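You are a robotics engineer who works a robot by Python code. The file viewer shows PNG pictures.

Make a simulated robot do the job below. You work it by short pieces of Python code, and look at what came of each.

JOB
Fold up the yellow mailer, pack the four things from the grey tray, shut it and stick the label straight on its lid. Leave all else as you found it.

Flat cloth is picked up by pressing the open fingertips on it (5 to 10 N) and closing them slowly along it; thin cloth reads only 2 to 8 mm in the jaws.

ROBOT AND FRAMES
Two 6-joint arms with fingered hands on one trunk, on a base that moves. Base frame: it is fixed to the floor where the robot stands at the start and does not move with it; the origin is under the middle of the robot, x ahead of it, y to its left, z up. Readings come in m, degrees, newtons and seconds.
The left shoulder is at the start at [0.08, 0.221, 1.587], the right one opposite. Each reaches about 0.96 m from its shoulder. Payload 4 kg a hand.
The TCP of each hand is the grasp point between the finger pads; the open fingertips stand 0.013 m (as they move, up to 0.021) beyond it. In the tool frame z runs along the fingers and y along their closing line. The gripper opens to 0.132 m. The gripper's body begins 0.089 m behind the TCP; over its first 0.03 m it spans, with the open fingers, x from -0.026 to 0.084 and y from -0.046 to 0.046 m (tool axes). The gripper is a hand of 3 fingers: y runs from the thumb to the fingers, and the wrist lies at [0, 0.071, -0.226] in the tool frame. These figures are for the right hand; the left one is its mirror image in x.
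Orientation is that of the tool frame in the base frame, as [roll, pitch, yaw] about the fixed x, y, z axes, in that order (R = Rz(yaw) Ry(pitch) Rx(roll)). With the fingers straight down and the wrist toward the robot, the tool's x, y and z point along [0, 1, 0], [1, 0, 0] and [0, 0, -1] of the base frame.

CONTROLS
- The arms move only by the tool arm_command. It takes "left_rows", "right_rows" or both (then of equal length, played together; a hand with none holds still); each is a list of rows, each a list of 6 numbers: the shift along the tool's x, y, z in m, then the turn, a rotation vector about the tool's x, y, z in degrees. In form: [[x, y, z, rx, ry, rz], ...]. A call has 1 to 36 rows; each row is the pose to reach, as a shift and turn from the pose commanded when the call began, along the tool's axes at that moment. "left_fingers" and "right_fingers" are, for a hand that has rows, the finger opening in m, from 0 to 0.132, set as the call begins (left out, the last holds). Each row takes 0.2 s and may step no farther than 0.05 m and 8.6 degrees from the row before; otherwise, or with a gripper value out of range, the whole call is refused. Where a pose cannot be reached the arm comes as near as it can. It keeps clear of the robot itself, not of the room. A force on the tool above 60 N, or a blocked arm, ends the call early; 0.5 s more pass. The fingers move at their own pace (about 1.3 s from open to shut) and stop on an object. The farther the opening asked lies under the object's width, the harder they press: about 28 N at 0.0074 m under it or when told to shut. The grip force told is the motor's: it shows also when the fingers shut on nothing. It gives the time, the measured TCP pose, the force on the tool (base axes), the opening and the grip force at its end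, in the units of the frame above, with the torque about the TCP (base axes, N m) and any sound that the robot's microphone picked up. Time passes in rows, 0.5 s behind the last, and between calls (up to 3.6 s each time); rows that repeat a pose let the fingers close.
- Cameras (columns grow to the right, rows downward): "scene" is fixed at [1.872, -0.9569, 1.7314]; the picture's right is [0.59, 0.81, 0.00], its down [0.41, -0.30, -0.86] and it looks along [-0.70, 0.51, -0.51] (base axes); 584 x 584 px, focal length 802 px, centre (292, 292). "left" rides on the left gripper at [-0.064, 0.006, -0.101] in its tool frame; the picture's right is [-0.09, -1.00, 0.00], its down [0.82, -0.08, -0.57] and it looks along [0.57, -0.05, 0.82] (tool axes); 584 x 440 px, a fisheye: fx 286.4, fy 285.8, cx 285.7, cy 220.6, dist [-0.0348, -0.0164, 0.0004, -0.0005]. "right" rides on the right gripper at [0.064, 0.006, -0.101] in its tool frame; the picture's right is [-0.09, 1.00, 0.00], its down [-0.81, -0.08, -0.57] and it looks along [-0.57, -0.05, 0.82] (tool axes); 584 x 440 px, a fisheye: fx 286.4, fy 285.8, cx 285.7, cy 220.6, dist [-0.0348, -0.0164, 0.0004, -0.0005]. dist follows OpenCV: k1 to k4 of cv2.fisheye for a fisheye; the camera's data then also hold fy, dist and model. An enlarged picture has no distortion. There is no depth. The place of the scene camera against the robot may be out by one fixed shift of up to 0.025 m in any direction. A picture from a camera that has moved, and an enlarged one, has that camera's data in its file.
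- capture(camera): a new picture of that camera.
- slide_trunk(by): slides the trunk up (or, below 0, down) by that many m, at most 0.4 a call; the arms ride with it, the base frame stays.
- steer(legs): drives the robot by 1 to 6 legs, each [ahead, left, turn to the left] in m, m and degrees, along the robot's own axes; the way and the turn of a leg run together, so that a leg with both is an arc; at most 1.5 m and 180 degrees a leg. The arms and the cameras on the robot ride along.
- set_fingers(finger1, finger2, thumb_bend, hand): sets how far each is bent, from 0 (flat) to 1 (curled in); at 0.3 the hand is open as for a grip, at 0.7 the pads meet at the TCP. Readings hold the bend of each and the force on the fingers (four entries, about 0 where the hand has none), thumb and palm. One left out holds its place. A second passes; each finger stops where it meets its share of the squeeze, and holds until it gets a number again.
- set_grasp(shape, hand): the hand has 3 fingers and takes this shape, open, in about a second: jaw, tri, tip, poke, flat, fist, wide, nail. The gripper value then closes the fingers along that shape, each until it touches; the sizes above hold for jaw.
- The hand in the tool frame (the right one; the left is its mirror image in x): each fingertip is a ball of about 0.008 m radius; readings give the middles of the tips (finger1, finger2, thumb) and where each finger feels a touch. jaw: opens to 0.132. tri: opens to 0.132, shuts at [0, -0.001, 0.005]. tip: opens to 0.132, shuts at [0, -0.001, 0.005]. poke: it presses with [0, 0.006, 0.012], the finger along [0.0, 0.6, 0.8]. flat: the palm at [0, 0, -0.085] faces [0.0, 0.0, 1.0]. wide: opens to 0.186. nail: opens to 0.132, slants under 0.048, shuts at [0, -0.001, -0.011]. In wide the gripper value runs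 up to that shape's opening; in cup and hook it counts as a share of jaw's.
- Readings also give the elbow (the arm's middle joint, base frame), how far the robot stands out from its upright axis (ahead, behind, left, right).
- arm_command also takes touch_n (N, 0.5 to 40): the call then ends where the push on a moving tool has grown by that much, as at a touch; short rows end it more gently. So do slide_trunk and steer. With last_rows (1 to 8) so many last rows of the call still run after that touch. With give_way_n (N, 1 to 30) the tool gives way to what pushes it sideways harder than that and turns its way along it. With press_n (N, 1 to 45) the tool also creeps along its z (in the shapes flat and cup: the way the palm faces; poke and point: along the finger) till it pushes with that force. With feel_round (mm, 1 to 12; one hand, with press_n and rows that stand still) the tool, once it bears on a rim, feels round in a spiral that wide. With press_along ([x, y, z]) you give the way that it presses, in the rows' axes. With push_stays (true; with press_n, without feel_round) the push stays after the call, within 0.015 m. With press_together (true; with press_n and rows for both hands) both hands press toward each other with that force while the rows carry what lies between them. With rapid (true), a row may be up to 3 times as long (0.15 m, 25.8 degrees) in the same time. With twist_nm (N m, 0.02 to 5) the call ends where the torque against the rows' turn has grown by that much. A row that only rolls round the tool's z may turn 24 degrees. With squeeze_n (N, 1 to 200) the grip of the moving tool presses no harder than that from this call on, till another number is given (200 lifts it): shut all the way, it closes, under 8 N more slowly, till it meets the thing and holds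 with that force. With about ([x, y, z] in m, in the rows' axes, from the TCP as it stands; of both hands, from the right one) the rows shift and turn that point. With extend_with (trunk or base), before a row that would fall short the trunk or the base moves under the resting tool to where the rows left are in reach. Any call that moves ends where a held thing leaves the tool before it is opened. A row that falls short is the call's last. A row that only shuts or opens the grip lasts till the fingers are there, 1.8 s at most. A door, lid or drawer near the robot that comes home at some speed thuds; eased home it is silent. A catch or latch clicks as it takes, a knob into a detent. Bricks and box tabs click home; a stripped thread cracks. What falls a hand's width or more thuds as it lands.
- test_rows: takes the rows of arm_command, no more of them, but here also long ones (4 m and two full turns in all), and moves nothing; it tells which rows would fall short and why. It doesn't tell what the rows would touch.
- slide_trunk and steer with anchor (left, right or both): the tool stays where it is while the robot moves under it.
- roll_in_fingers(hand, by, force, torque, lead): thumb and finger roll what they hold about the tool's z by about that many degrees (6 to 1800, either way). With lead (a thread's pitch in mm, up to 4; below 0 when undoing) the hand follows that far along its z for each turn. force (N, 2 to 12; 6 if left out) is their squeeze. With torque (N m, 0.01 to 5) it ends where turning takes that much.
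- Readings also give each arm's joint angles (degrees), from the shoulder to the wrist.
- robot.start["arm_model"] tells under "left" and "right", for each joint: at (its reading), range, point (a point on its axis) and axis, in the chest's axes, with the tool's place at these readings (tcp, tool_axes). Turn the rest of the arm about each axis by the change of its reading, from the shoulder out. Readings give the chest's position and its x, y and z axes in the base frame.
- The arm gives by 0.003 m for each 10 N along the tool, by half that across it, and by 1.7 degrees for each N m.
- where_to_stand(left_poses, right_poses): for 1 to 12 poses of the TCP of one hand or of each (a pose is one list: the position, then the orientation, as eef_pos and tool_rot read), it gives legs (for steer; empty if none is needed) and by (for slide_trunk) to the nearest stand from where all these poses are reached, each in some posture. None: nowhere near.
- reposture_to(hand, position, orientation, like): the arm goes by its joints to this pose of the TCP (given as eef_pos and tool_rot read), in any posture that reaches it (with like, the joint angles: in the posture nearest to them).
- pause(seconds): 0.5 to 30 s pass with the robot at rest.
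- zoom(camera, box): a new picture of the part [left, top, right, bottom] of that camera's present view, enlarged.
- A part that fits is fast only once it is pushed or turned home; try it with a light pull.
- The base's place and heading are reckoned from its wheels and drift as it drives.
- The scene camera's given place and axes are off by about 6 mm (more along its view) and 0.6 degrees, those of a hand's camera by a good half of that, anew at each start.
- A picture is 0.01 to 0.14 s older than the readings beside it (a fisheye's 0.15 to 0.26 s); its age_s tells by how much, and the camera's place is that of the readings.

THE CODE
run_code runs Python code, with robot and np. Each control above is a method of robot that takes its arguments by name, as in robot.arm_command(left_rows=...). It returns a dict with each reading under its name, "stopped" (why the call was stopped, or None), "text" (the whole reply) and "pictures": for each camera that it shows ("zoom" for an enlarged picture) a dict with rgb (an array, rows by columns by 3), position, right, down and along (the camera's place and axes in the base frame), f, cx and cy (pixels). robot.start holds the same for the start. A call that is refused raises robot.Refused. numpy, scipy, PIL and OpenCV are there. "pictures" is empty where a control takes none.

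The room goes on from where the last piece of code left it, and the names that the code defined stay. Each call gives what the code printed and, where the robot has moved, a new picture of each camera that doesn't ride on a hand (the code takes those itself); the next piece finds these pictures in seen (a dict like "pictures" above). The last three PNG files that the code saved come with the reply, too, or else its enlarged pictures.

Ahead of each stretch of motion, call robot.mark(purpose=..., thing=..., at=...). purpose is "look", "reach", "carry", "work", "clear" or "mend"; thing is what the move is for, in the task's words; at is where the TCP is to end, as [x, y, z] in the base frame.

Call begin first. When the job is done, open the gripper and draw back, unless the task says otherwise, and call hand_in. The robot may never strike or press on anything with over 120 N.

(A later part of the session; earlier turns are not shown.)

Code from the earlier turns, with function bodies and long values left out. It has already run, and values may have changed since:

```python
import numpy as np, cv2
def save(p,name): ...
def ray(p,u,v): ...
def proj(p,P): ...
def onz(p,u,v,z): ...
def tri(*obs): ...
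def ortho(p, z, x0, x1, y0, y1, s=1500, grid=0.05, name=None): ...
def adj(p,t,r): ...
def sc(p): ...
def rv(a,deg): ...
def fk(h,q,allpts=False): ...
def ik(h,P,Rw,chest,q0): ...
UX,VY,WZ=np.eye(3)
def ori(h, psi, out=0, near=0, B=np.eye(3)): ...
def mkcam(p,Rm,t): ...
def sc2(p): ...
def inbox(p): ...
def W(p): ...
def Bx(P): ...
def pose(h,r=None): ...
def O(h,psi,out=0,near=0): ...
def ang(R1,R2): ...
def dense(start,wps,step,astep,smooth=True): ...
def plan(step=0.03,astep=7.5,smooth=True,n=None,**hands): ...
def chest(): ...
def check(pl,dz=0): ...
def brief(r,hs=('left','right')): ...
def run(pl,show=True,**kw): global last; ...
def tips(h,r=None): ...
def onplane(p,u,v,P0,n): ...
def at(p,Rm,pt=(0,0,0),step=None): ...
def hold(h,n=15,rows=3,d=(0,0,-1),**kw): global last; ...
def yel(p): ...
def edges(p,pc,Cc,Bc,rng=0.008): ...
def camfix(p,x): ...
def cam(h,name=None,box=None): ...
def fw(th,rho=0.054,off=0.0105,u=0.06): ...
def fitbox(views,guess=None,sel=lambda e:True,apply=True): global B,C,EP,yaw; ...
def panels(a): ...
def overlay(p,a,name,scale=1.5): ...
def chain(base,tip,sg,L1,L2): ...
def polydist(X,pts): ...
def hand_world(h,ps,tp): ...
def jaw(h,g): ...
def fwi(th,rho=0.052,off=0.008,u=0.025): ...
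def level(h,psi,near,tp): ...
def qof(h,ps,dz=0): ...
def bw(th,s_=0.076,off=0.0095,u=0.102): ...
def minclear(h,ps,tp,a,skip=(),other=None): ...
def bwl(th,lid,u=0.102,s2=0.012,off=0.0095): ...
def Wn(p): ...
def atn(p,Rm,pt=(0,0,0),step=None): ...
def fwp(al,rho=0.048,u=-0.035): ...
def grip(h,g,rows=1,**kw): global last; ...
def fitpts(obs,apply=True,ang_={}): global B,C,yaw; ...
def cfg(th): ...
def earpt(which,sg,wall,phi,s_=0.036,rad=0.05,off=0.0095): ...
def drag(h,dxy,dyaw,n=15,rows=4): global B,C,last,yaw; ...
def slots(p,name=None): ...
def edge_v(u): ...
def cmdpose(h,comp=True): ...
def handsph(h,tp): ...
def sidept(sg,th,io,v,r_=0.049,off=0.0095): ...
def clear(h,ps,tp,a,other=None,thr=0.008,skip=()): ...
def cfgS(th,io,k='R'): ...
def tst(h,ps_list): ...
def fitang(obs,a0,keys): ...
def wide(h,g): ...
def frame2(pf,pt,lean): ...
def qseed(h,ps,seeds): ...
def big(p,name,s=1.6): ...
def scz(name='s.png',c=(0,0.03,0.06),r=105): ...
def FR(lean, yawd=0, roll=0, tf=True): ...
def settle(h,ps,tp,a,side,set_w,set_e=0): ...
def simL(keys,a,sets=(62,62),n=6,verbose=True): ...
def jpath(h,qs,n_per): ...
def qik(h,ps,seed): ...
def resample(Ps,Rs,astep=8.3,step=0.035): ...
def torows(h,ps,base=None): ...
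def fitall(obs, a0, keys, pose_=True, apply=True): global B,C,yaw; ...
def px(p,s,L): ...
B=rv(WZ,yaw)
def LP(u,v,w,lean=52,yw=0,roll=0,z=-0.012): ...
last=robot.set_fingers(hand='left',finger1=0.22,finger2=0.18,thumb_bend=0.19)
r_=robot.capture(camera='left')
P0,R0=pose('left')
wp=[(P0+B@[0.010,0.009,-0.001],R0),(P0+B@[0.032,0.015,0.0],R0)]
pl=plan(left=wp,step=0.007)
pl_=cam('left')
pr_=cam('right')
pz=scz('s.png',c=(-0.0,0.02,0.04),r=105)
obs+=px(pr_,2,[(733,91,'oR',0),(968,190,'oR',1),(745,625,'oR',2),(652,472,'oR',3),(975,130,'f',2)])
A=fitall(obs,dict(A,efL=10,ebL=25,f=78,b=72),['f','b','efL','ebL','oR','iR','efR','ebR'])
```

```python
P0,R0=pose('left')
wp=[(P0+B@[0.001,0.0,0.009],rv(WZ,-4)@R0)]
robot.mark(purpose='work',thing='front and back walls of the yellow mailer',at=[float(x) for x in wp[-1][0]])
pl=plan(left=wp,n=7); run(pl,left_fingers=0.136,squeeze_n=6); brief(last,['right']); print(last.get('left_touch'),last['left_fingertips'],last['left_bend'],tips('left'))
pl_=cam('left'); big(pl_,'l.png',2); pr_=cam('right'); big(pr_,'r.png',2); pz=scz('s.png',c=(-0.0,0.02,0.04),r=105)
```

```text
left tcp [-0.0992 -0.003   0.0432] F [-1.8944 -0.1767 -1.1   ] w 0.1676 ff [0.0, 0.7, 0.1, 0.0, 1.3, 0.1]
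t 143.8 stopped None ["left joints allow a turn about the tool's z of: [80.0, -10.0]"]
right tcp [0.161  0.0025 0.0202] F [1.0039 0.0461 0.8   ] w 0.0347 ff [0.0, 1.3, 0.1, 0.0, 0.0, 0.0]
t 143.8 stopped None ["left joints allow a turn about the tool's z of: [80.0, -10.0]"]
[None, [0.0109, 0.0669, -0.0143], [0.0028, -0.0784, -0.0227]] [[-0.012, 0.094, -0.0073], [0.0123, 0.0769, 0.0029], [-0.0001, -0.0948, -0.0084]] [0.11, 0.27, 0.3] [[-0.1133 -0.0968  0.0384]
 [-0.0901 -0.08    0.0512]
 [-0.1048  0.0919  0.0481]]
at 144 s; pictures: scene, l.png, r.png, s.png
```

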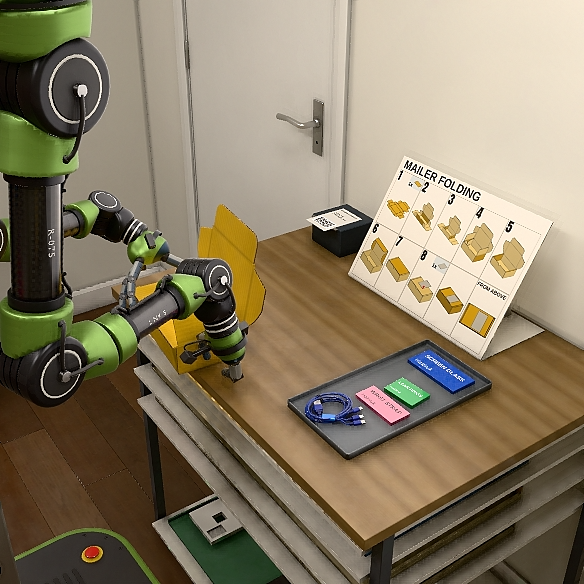

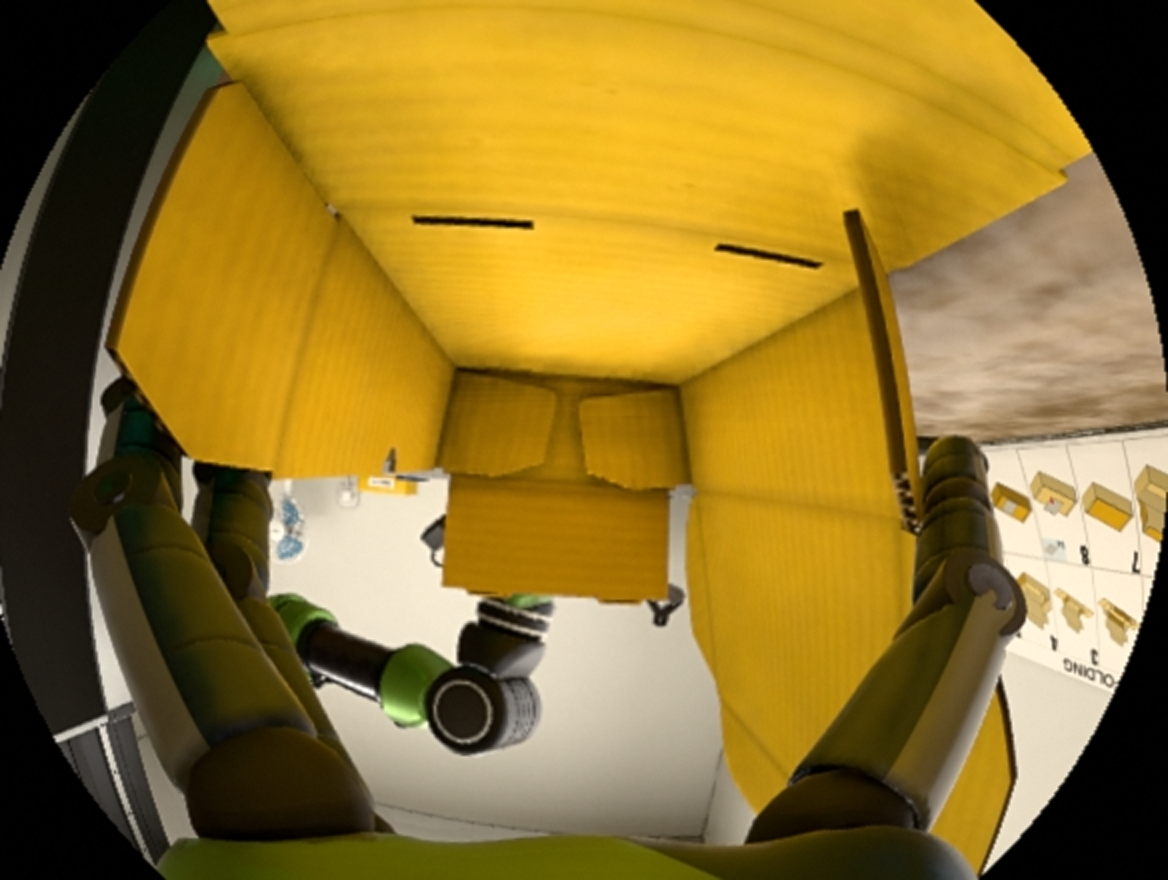

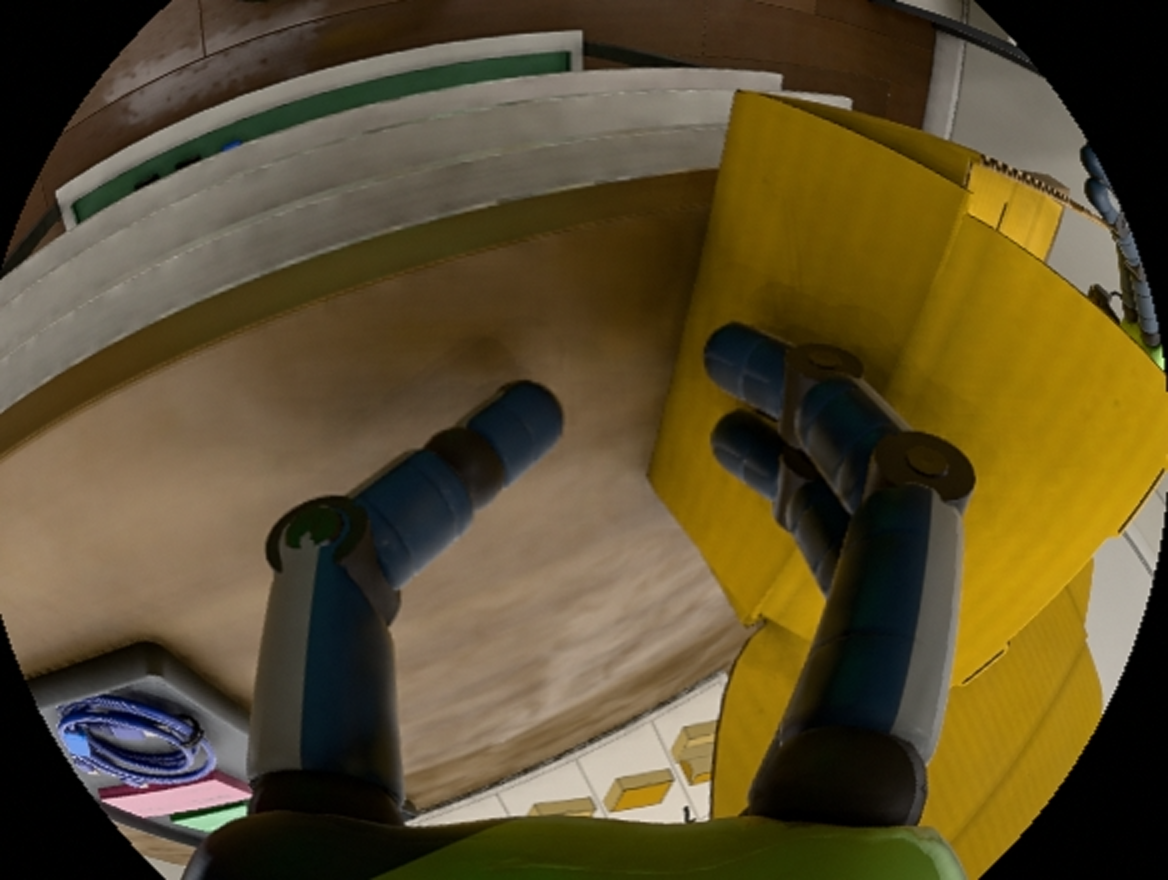

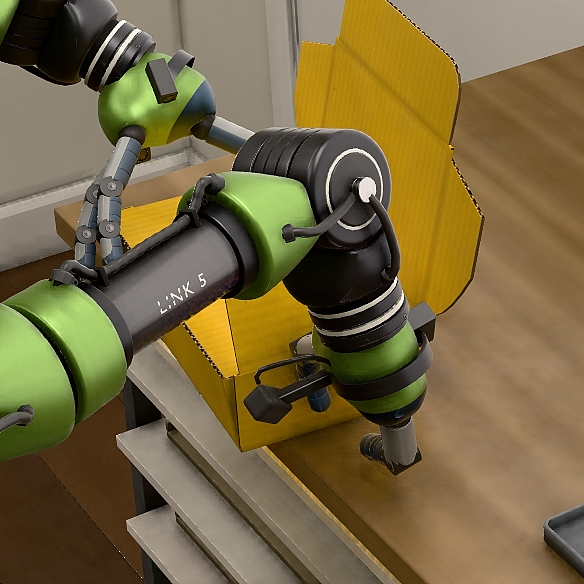

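```python
obs=px(pl_,2,[(473,222,None,(-.1025,-.0355,0)),(768,256,None,(-.1025,.0355,0)),(443,469,'f',2),(691,486,'b',2),(205,41,'oL',1),(1068,178,'oL',2),(443,585,'iR',1),(667,597,'iR',2),(555,396,'efR',2),(546,462,'efR',3),(579,402,'ebR',2),(587,473,'ebR',3),(236,84,'efL',1),(113,348,'efL',3),(850,211,'ebL',1),(340,214,'base',0),(456,368,'base',1),(680,386,'base',2),(272,477,'efL',5)])
obs+=px(pr_,2,[(736,91,'oR',0),(648,474,'oR',3),(982,155,'f',2)])
A=fitall(obs,A,['f','b','efL','ebL','oR','iR','efR','ebR'])
TR=last['right_fingertips']; TR[1]=[-0.012,0.0392,0.005]
FMr=(np.array(TR[0])+np.array(TR[1]))/2
def RS(th,io,r,out,psi=-85,near=14,v=0.0,step=None): return at(sidept(1,th,io,v,r),O('right',psi,out,near),FMr,step)
wp=[at([0.131,-0.002,0.062],O('right',-85,27,11),FMr),RS(80,30,0.030,22),RS(88,45,0.031,16)]
wp2=[RS(91,68,0.032,12),RS(91,90,0.032,10),RS(90,120,0.033,9)]
A90=dict(A,f=90,b=90,efR=90,ebR=90)
pl=plan(right=wp+wp2,step=0.012,astep=5); check(pl)
for ps in pl['right']: print(np.round([Bx(ps[0]+ps[1]@t) for t in TR],3).tolist(),clear('right',ps,TR,dict(A90,oR=90,iR=179),thr=0.012))
for th,io,r,o in [(80,30,0.03,22),(88,45,0.031,16),(91,68,0.032,12),(91,90,0.032,10),(90,120,0.033,9)]: print(th,io,clear('right',RS(th,io,r,o),TR,dict(A90,oR=th,iR=io),thr=0.01))
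```

```text
shift [0.0023 0.0018 0.    ] turn -1.06 C [ 0.6759 -0.3187  0.8037] yaw -9.4 {'f': np.float64(83.4), 'b': np.float64(78.2), 'efL': np.float64(0.2), 'ebL': np.float64(39.6), 'oR': np.float64(87.6), 'iR': np.float64(31.2), 'efR': np.float64(101.7), 'ebR': np.float64(90.1)} [-0.1 -1.7  0.9 -1.8 -3.5  1.3  2.4  0.8  3.4  0.  -3.6 -1.5  0.8 -0.4  0.3  0.3  1.4 -0.3 -0.3 -1.   0.4  3.9  0.7 -0.3 -0.2 -3.5  0.2 -5.2 -0.2 -3.5 -2.
 -3.7  0.3 -0.5  0.6 -0.5  3.9 -4.2 -4.6 -5.  -1.9 -0.3 -9.8 -1.6]
right rows 13 err 0.0 min margin (5, array([ -38.,   -9.,    0.,  111.,  -34., -110.,  -55.])) end [ -39.   -8.    0.  106.  -35. -108.  -52.]
every row is in reach
right fingertips at the last pose, as now bent (base frame): [[0.746, -0.344, 0.861], [0.745, -0.321, 0.868], [0.794, -0.335, 0.859]]
[[0.128, -0.014, 0.041], [0.126, 0.009, 0.046], [0.17, 0.006, 0.023]] f2d/oR:8 f2T/oR:10 f1d/oR:10 f1T/oR:12
[[0.131, -0.014, 0.051], [0.129, 0.009, 0.057], [0.174, 0.006, 0.034]] f2d/oR:12
[[0.132, -0.014, 0.061], [0.13, 0.01, 0.067], [0.175, 0.006, 0.045]] 
[[0.13, -0.013, 0.073], [0.128, 0.01, 0.079], [0.173, 0.006, 0.058]] 
[[0.127, -0.013, 0.085], [0.125, 0.011, 0.092], [0.17, 0.007, 0.071]] 
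[[0.122, -0.012, 0.094], [0.12, 0.011, 0.101], [0.166, 0.008, 0.081]] 
[[0.116, -0.011, 0.096], [0.114, 0.012, 0.103], [0.161, 0.008, 0.085]] 
[[0.104, -0.011, 0.096], [0.102, 0.012, 0.102], [0.149, 0.007, 0.087]] 
[[0.092, -0.012, 0.094], [0.09, 0.012, 0.1], [0.138, 0.007, 0.087]] 
[[0.081, -0.012, 0.087], [0.079, 0.012, 0.094], [0.127, 0.006, 0.082]] 
[[0.074, -0.012, 0.078], [0.072, 0.012, 0.084], [0.12, 0.006, 0.075]] thT/oR:8 thT/iR:12
[[0.072, -0.012, 0.067], [0.07, 0.012, 0.073], [0.118, 0.005, 0.064]] thT/oR:2 thT/iR:6 thd/oR:11
[[0.071, -0.012, 0.055], [0.069, 0.012, 0.061], [0.118, 0.005, 0.053]] thT/oR:2 thT/iR:6 thT/ebR:7 thd/oR:9 thT/efR:10
80 30 f1T/iR:2 f2T/iR:2 f1d/iR:3 f2d/iR:4
88 45 f1T/iR:1 f2T/iR:4 f1d/iR:4 f2d/iR:7
91 68 f1T/iR:0 f2T/iR:5 f1d/iR:6
91 90 f1T/iR:-1 f2T/iR:5 thT/oR:6 f1d/iR:7 thT/iR:7
90 120 f1T/iR:-1 thT/oR:2 f2T/iR:5 thT/ebR:7 f1d/iR:8 thd/oR:9
at 144 s; pictures: scene
```

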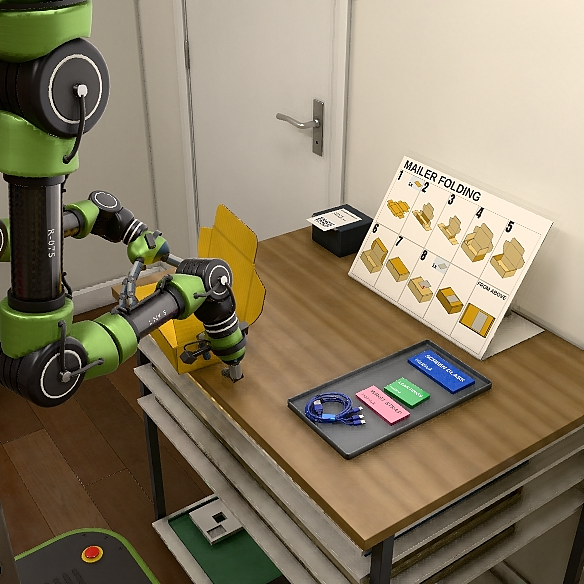

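```python
robot.mark(purpose='work',thing='front and back walls of the yellow mailer',at=[float(x) for x in pose('left')[0]])
grip('left',0.130,rows=2,squeeze_n=9); brief(last,['right']); print(last.get('left_touch'),last['left_bend'],tips('left'))
pl_=cam('left'); big(pl_,'l.png',2); pr_=cam('right'); big(pr_,'r.png',2)
```

```text
left tcp [-0.1018 -0.0066  0.0435] F [-2.5311  0.5946  0.4   ] w 0.1566 ff [0.0, 1.8, 0.0, 0.0, 1.8, 0.0]
t 144.9 stopped None ["left joints allow a turn about the tool's z of: [80.0, -10.0]"]
[[-0.0121, 0.0873, -0.004], [0.0127, 0.0727, 0.0051], [0.0003, -0.0905, -0.0064]]
right tcp [0.1588 0.0037 0.0203] F [1.2172 0.6069 0.7   ] w 0.0347 ff [0.0, 1.8, 0.0, 0.0, 0.0, 0.0]
t 144.9 stopped None ["left joints allow a turn about the tool's z of: [80.0, -10.0]"]
[None, [0.0106, 0.0639, -0.0136], [0.0027, -0.0741, -0.0194]] [0.18, 0.3, 0.32] [[-0.1118 -0.0939  0.0366]
 [-0.0895 -0.0792  0.0505]
 [-0.1071  0.0839  0.0475]]
at 145 s; pictures: scene, l.png, r.png
```

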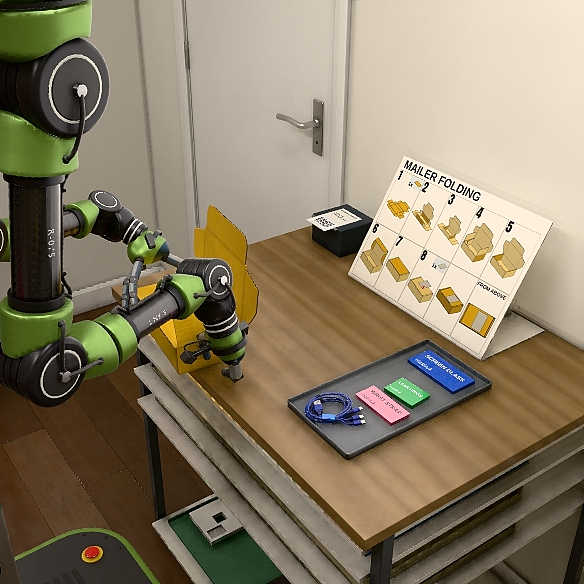

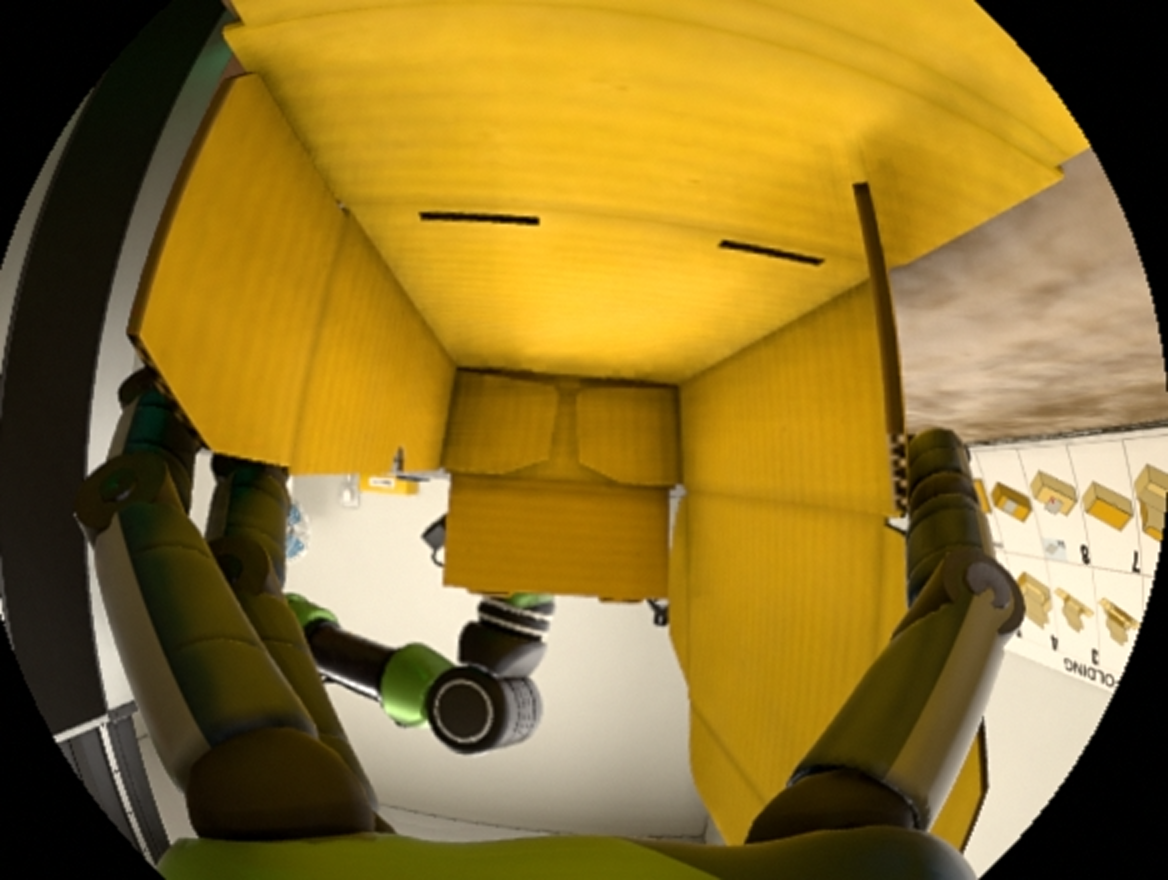

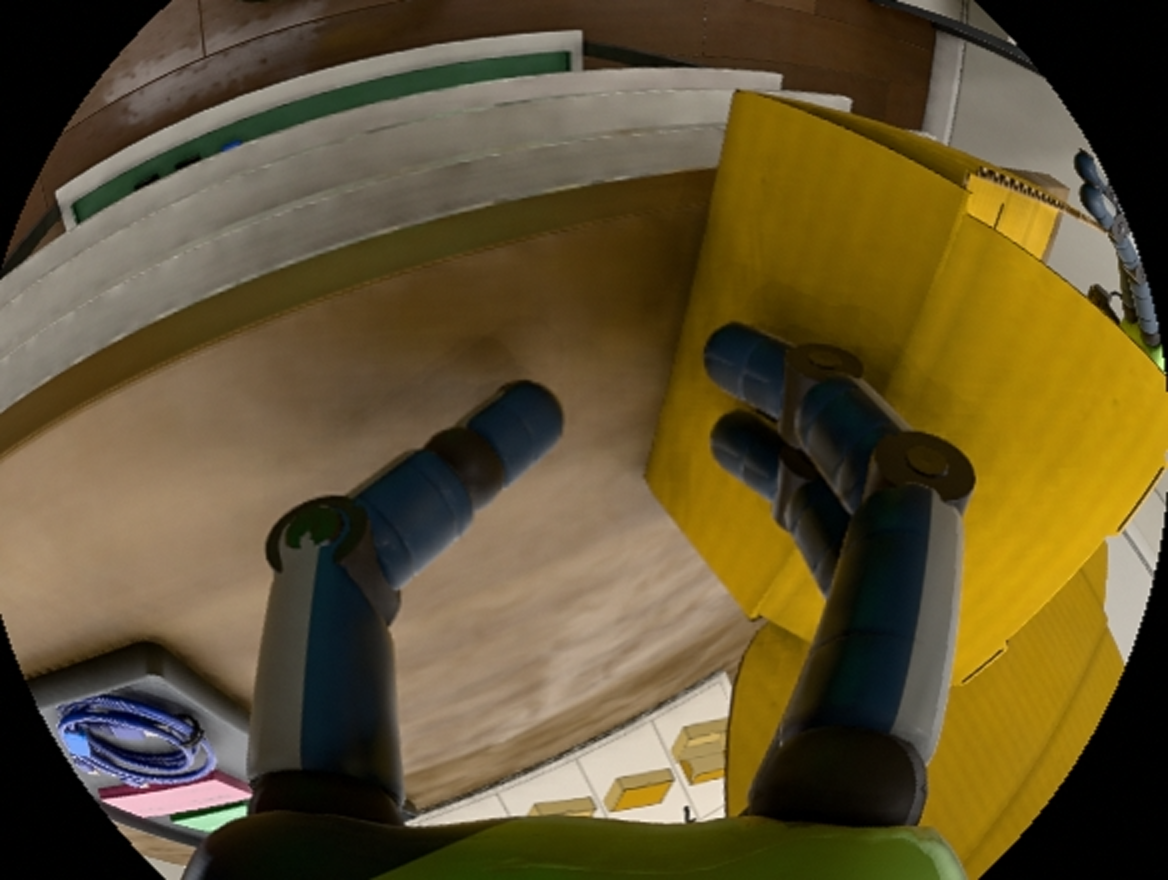

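```python
last=robot.arm_command(left_rows=[[0,0,0,0,0,0]]*4); brief(last); print(last.get('left_touch'),last['left_bend'],last['left_fingertips'],tips('left'))
pl_=cam('left'); big(pl_,'l.png',2); pr_=cam('right'); big(pr_,'r.png',2)
```

```text
left tcp [-0.102  -0.0054  0.0447] F [-3.2714  0.168   0.8   ] w 0.1542 ff [0.0, 1.9, 0.0, 0.1, 2.5, 0.0]
right tcp [0.1588 0.0035 0.0204] F [ 2.2188 -0.545   0.9   ] w 0.0347 ff [0.0, 2.5, 0.1, 0.1, 0.0, 0.0]
t 146.1 stopped None ["left joints allow a turn about the tool's z of: [80.0, -10.0]"]
[None, [0.0104, 0.0621, -0.0128], [0.0026, -0.081, -0.0057]] [0.21, 0.32, 0.32] [[-0.012, 0.0836, -0.0023], [0.0124, 0.07, 0.0068], [0.0002, -0.0889, -0.0044]] [[-0.1104 -0.0891  0.0366]
 [-0.0883 -0.0753  0.0502]
 [-0.1061  0.0835  0.0475]]
at 146 s; pictures: scene, l.png, r.png
```

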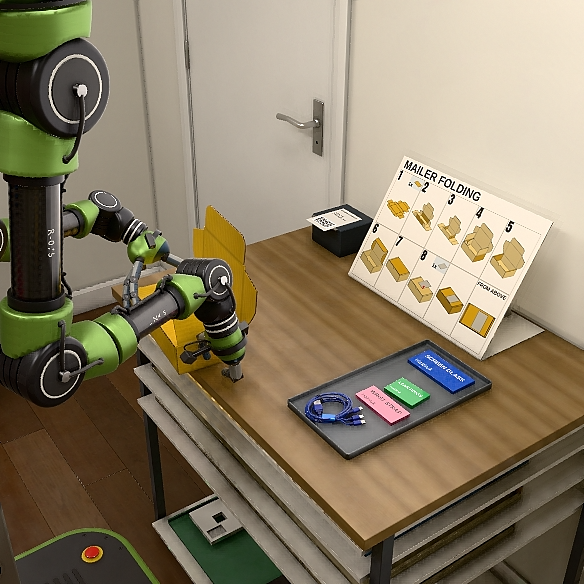

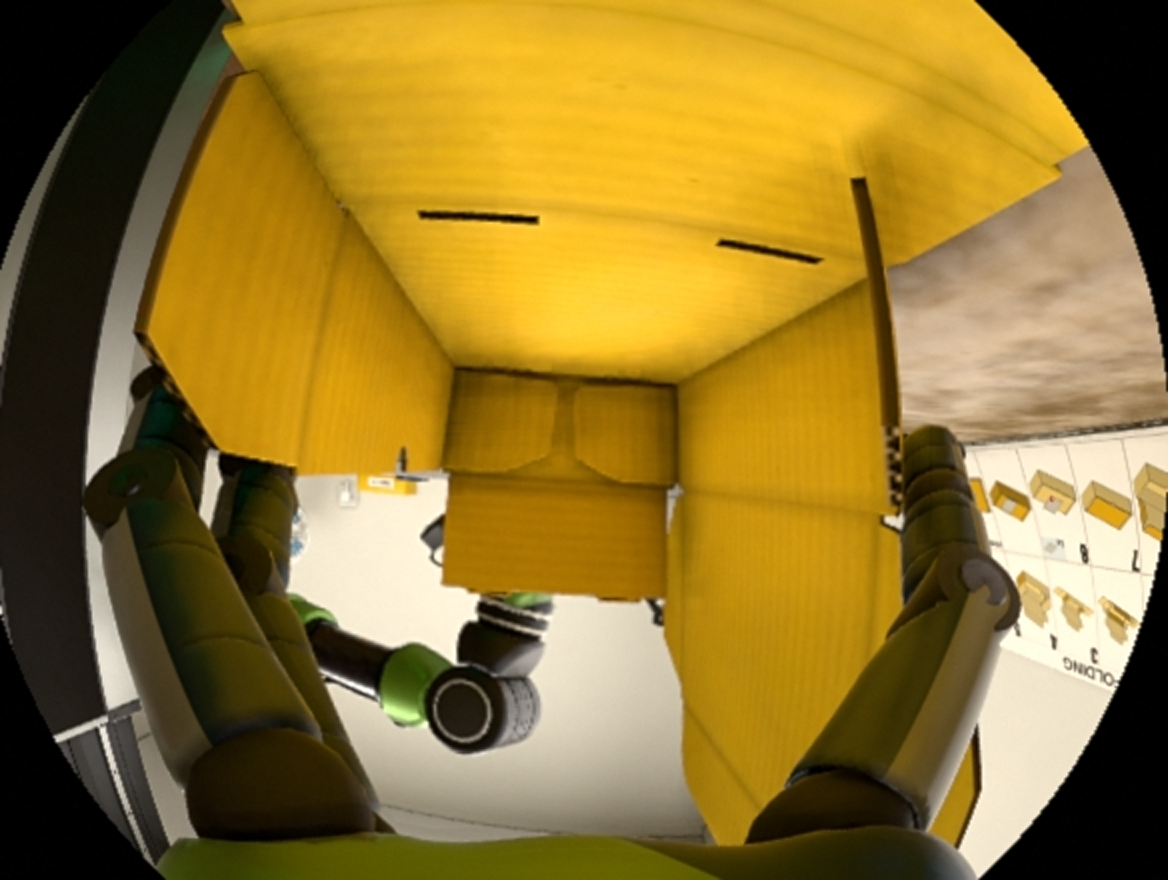

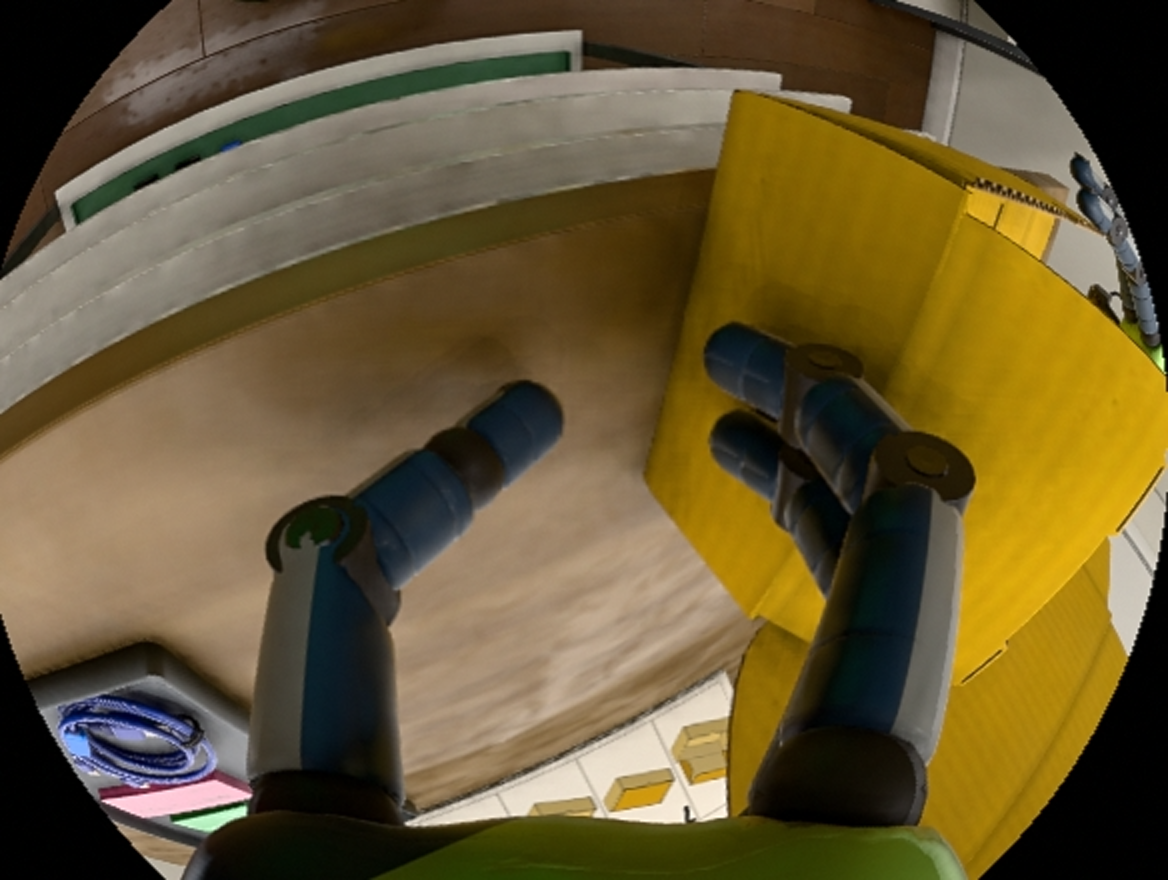

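```python
obs=px(pl_,2,[(479,217,None,(-.1025,-.0355,0)),(769,252,None,(-.1025,.0355,0)),(444,469,'f',2),(678,484,'b',2),(222,29,'oL',1),(1062,173,'oL',2),(441,584,'iR',1),(665,598,'iR',2),(556,392,'efR',2),(550,456,'efR',3),(574,394,'ebR',2),(575,460,'ebR',3),(244,73,'efL',1),(141,332,'efL',3),(858,179,'ebL',1),(346,208,'base',0),(455,367,'base',1),(679,385,'base',2),(298,473,'efL',5),(867,280,'base',3)])
obs+=px(pr_,2,[(735,91,'oR',0),(643,477,'oR',3),(975,178,'f',2)])
A=fitall(obs,A,['f','b','efL','ebL','oR','iR','efR','ebR'])
wp=[at([0.129,-0.002,0.062],O('right',-83,26,12),FMr),RS(82,30,0.030,22,-80,14),RS(88,45,0.031,17,-78,16),RS(91,66,0.032,14,-77,17)]
pl=plan(right=wp,step=0.012,astep=5); check(pl)
robot.mark(purpose='work',thing='right side wall of the yellow mailer',at=[float(x) for x in wp[-1][0]])
run(pl); brief(last,['left']); print(tips('right'),tips('left'))
pl_=cam('left'); big(pl_,'l.png',2); pr_=cam('right'); big(pr_,'r.png',2); pz=scz('s.png',c=(-0.0,0.02,0.04),r=105)
```

```text
shift [-0.0005  0.0015  0.    ] turn -0.68 C [ 0.6756 -0.3172  0.8037] yaw -10.08 {'f': np.float64(87.5), 'b': np.float64(86.5), 'efL': np.float64(0.5), 'ebL': np.float64(38.2), 'oR': np.float64(86.3), 'iR': np.float64(33.2), 'efR': np.float64(102.6), 'ebR': np.float64(91.6)} [-0.4  1.4  2.8  1.7 -1.3  2.4  0.5  2.7 -1.   3.6  1.8  4.7  1.1  0.3  0.4 -0.3  1.1 -1.8  0.2 -1.1  0.6  0.4 -0.2 -0.9  1.5 -0.3 -2.   4.3 -0.  -0.  -2.9
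 -0.7 -0.3  0.4  0.   0.5  1.3  0.8 12.5 -4.1 -2.5 -4.3  0.2 -1.7 -7.8 -1.4]
right rows 10 err 0.0 min margin (13, array([ -38.,  -12.,    0.,  115.,  -36., -102.,  -60.])) end [ -38.  -12.    0.  115.  -36. -102.  -60.]
every row is in reach
right fingertips at the last pose, as now bent (base frame): [[0.755, -0.344, 0.891], [0.752, -0.322, 0.9], [0.802, -0.328, 0.889]]
right tcp [0.1176 0.0092 0.0894] F [ 2.0566 -0.1422  2.1   ] w 0.0307 ff [3.1, 0.1, 0.0, 0.1, 0.0, 0.1]
t 148.8 stopped None ["right joints allow a turn about the tool's z of: [20.0, -100.0]"]
left tcp [-0.1004 -0.0112  0.0441] F [-2.1901  0.3216  1.3   ] w 0.1535 ff [0.1, 1.4, 0.0, 0.0, 1.5, 0.0]
t 148.8 stopped None ["right joints allow a turn about the tool's z of: [20.0, -100.0]"]
[[ 0.0855 -0.0106  0.0871]
 [ 0.0733  0.0092  0.096 ]
 [ 0.1254  0.0125  0.0843]] [[-0.1082 -0.0949  0.0362]
 [-0.087  -0.0797  0.0495]
 [-0.1054  0.077   0.0469]]
at 149 s; pictures: scene, l.png, r.png, s.png
```

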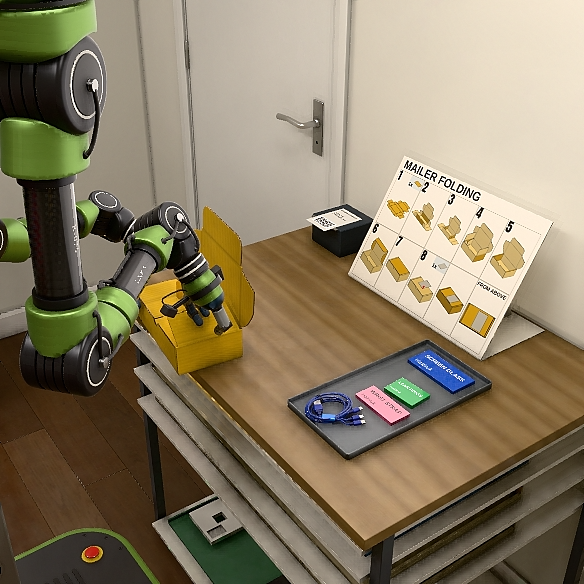

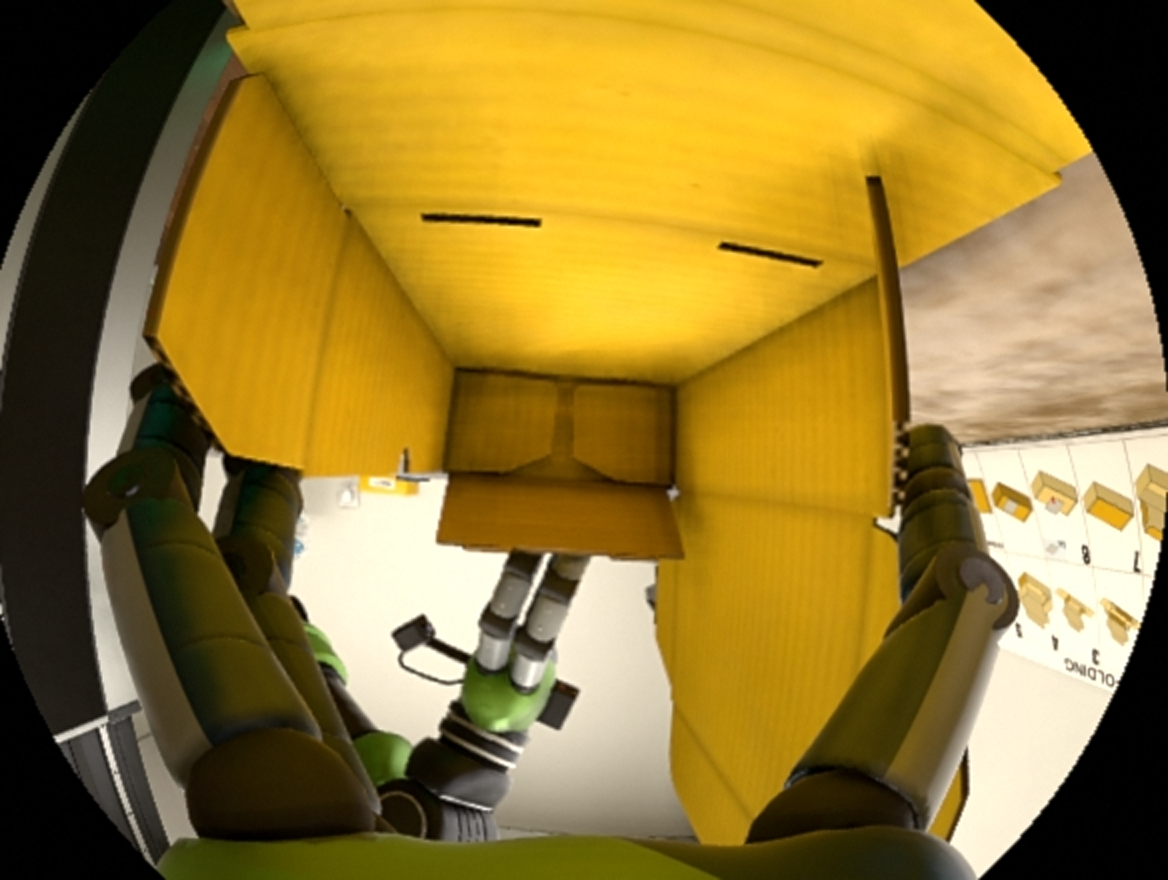

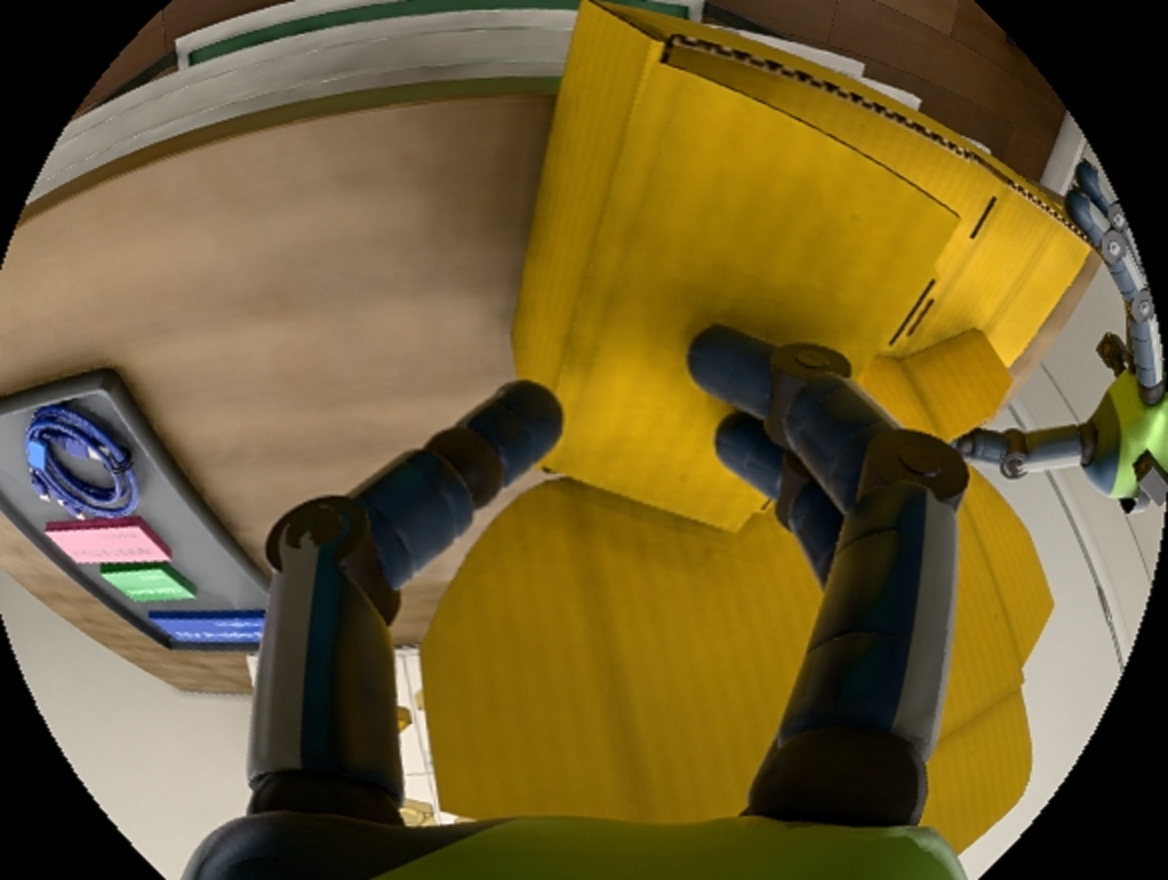

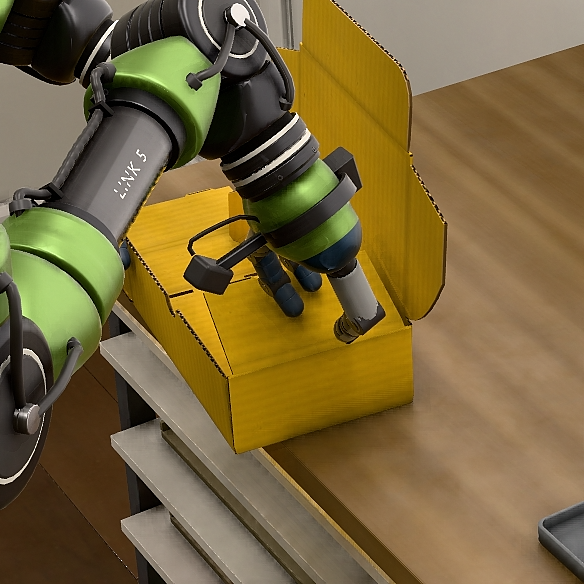

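```python
obs=px(pl_,2,[(481,220,None,(-.1025,-.0355,0)),(770,254,None,(-.1025,.0355,0)),(444,470,'f',2),(226,33,'oL',1),(1061,180,'oL',2),(436,542,'iR',1),(684,558,'iR',2),(346,210,'base',0),(455,368,'base',1),(677,385,'base',2),(301,474,'efL',5)])
obs+=px(pr_,2,[(587,0,'oR',0),(512,335,'oR',3),(662,42,'oR',1),(545,468,'oR',2),(960,218,'iR',1),(736,531,'iR',2)])
obs+=px(pz,1,[(235,453,'oR',0),(413,401,'oR',3),(230,379,'oR',1),(412,324,'oR',2)])
A=fitall(obs,dict(A,efR=90,ebR=90,b=87),['f','oR','iR'])
TH=np.array(TR[2]); print(tips('right'))
wp=[at([0.1215,0.010,0.071],O('right',-78,13,17),TH),at([0.1200,0.008,0.052],O('right',-80,12,16),TH),at([0.1195,0.006,0.036],O('right',-82,12,15),TH),at([0.1192,0.005,0.021],O('right',-83,12,14),TH)]
pl=plan(right=wp,step=0.008,astep=4); check(pl)
for ps in pl['right']: print(np.round([Bx(ps[0]+ps[1]@t) for t in TR],3).tolist(),clear('right',ps,TR,dict(A90,oR=90,iR=179),thr=0.012))
```

```text
shift [0.001  0.0001 0.    ] turn -0.52 C [ 0.6767 -0.3173  0.8037] yaw -10.6 {'f': np.float64(87.7), 'oR': np.float64(92.8), 'iR': np.float64(58.7)} [-1.3 -1.5  0.8 -0.2 -2.6  0.6  0.  -0.2 -0.3  1.  -1.5  0.9 -0.9  0.6 -2.4 -3.3 -1.8 -1.2 -0.9 -0.4  0.6 -2.1 -3.9 -0.5 -0.9  2.2  0.6  1.  -1.2  0.3 -3.1
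 -0.7 -1.1 -0.1  1.9 -2.9  2.3 -2.9 -0.9 -6.9 -0.8 -2.1]
[[ 0.0846 -0.0099  0.0871]
 [ 0.0722  0.0098  0.096 ]
 [ 0.1243  0.0136  0.0843]]
right rows 9 err 0.0 min margin (12, array([ -39.,  -12.,    0.,  111.,  -36., -103.,  -55.])) end [ -38.  -10.    0.  103.  -32. -101.  -50.]
every row is in reach
right fingertips at the last pose, as now bent (base frame): [[0.751, -0.347, 0.83], [0.744, -0.323, 0.836], [0.795, -0.335, 0.825]]
[[0.079, -0.012, 0.08], [0.074, 0.01, 0.088], [0.123, 0.011, 0.078]] 
[[0.077, -0.013, 0.073], [0.073, 0.009, 0.081], [0.121, 0.01, 0.071]] thT/oR:7 thT/iR:11
[[0.076, -0.013, 0.066], [0.072, 0.009, 0.074], [0.121, 0.009, 0.064]] thT/oR:4 thT/iR:8
[[0.076, -0.013, 0.059], [0.071, 0.009, 0.067], [0.12, 0.008, 0.057]] thT/oR:4 thT/iR:8 thT/ebR:9 thd/oR:11
[[0.075, -0.013, 0.052], [0.071, 0.009, 0.059], [0.12, 0.008, 0.05]] thT/oR:3 thT/ebR:7 thT/iR:8 thd/oR:11 thT/efR:11
[[0.074, -0.014, 0.045], [0.071, 0.009, 0.052], [0.12, 0.007, 0.042]] thT/oR:3 thT/ebR:7 thT/iR:8 thT/efR:10 thd/oR:11
[[0.074, -0.014, 0.039], [0.071, 0.009, 0.045], [0.119, 0.006, 0.035]] thT/oR:3 thT/ebR:6 thT/iR:7 thT/efR:9 thd/oR:10
[[0.074, -0.014, 0.032], [0.071, 0.009, 0.038], [0.119, 0.005, 0.028]] thT/oR:3 thT/ebR:6 thT/iR:7 thT/efR:9 thd/oR:10
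[[0.073, -0.014, 0.025], [0.07, 0.009, 0.031], [0.119, 0.005, 0.021]] thT/oR:3 thT/ebR:6 thT/iR:7 thT/efR:9 thd/oR:10
at 149 s; pictures: scene
```

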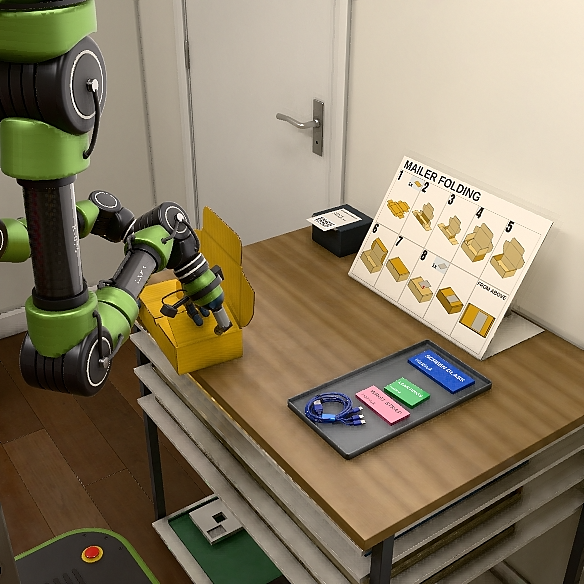

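```python
wp=[at([0.1215,0.010,0.071],O('right',-78,13,17),TH),at([0.1200,0.008,0.052],O('right',-80,12,16),TH),at([0.1188,0.006,0.038],O('right',-82,11,15),TH),at([0.1182,0.005,0.027],O('right',-83,10,14),TH)]
pl=plan(right=wp,step=0.007,astep=4)
robot.mark(purpose='work',thing='right side wall of the yellow mailer',at=[float(x) for x in wp[-1][0]])
run(pl); brief(last,['left']); print(tips('right'),tips('left'),last.get('right_touch'))
pl_=cam('left'); big(pl_,'l.png',2); pr_=cam('right'); big(pr_,'r.png',2); pz=scz('s.png',c=(-0.0,0.02,0.04),r=105)
```

```text
right tcp [0.1092 0.0049 0.035 ] F [2.5803 0.89   4.5   ] w 0.0374 ff [2.3, 0.0, 0.0, 0.0, 3.8, 0.1]
t 151.0 stopped None ["right joints allow a turn about the tool's z of: [30.0, -110.0]"]
left tcp [-0.1013 -0.0122  0.0441] F [-1.4744 -0.276   0.6   ] w 0.1535 ff [0.0, 1.3, 0.0, 0.1, 1.5, 0.1]
t 151.0 stopped None ["right joints allow a turn about the tool's z of: [30.0, -110.0]"]
[[ 0.0694 -0.0115  0.0328]
 [ 0.065   0.0101  0.0399]
 [ 0.118   0.0084  0.0283]] [[-0.1083 -0.0961  0.0362]
 [-0.0873 -0.0807  0.0495]
 [-0.1071  0.0758  0.0469]] [[0.0161, 0.0419, 0.0133], None, [-0.001, -0.0027, 0.0055]]
at 151 s; pictures: scene, l.png, r.png, s.png
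```

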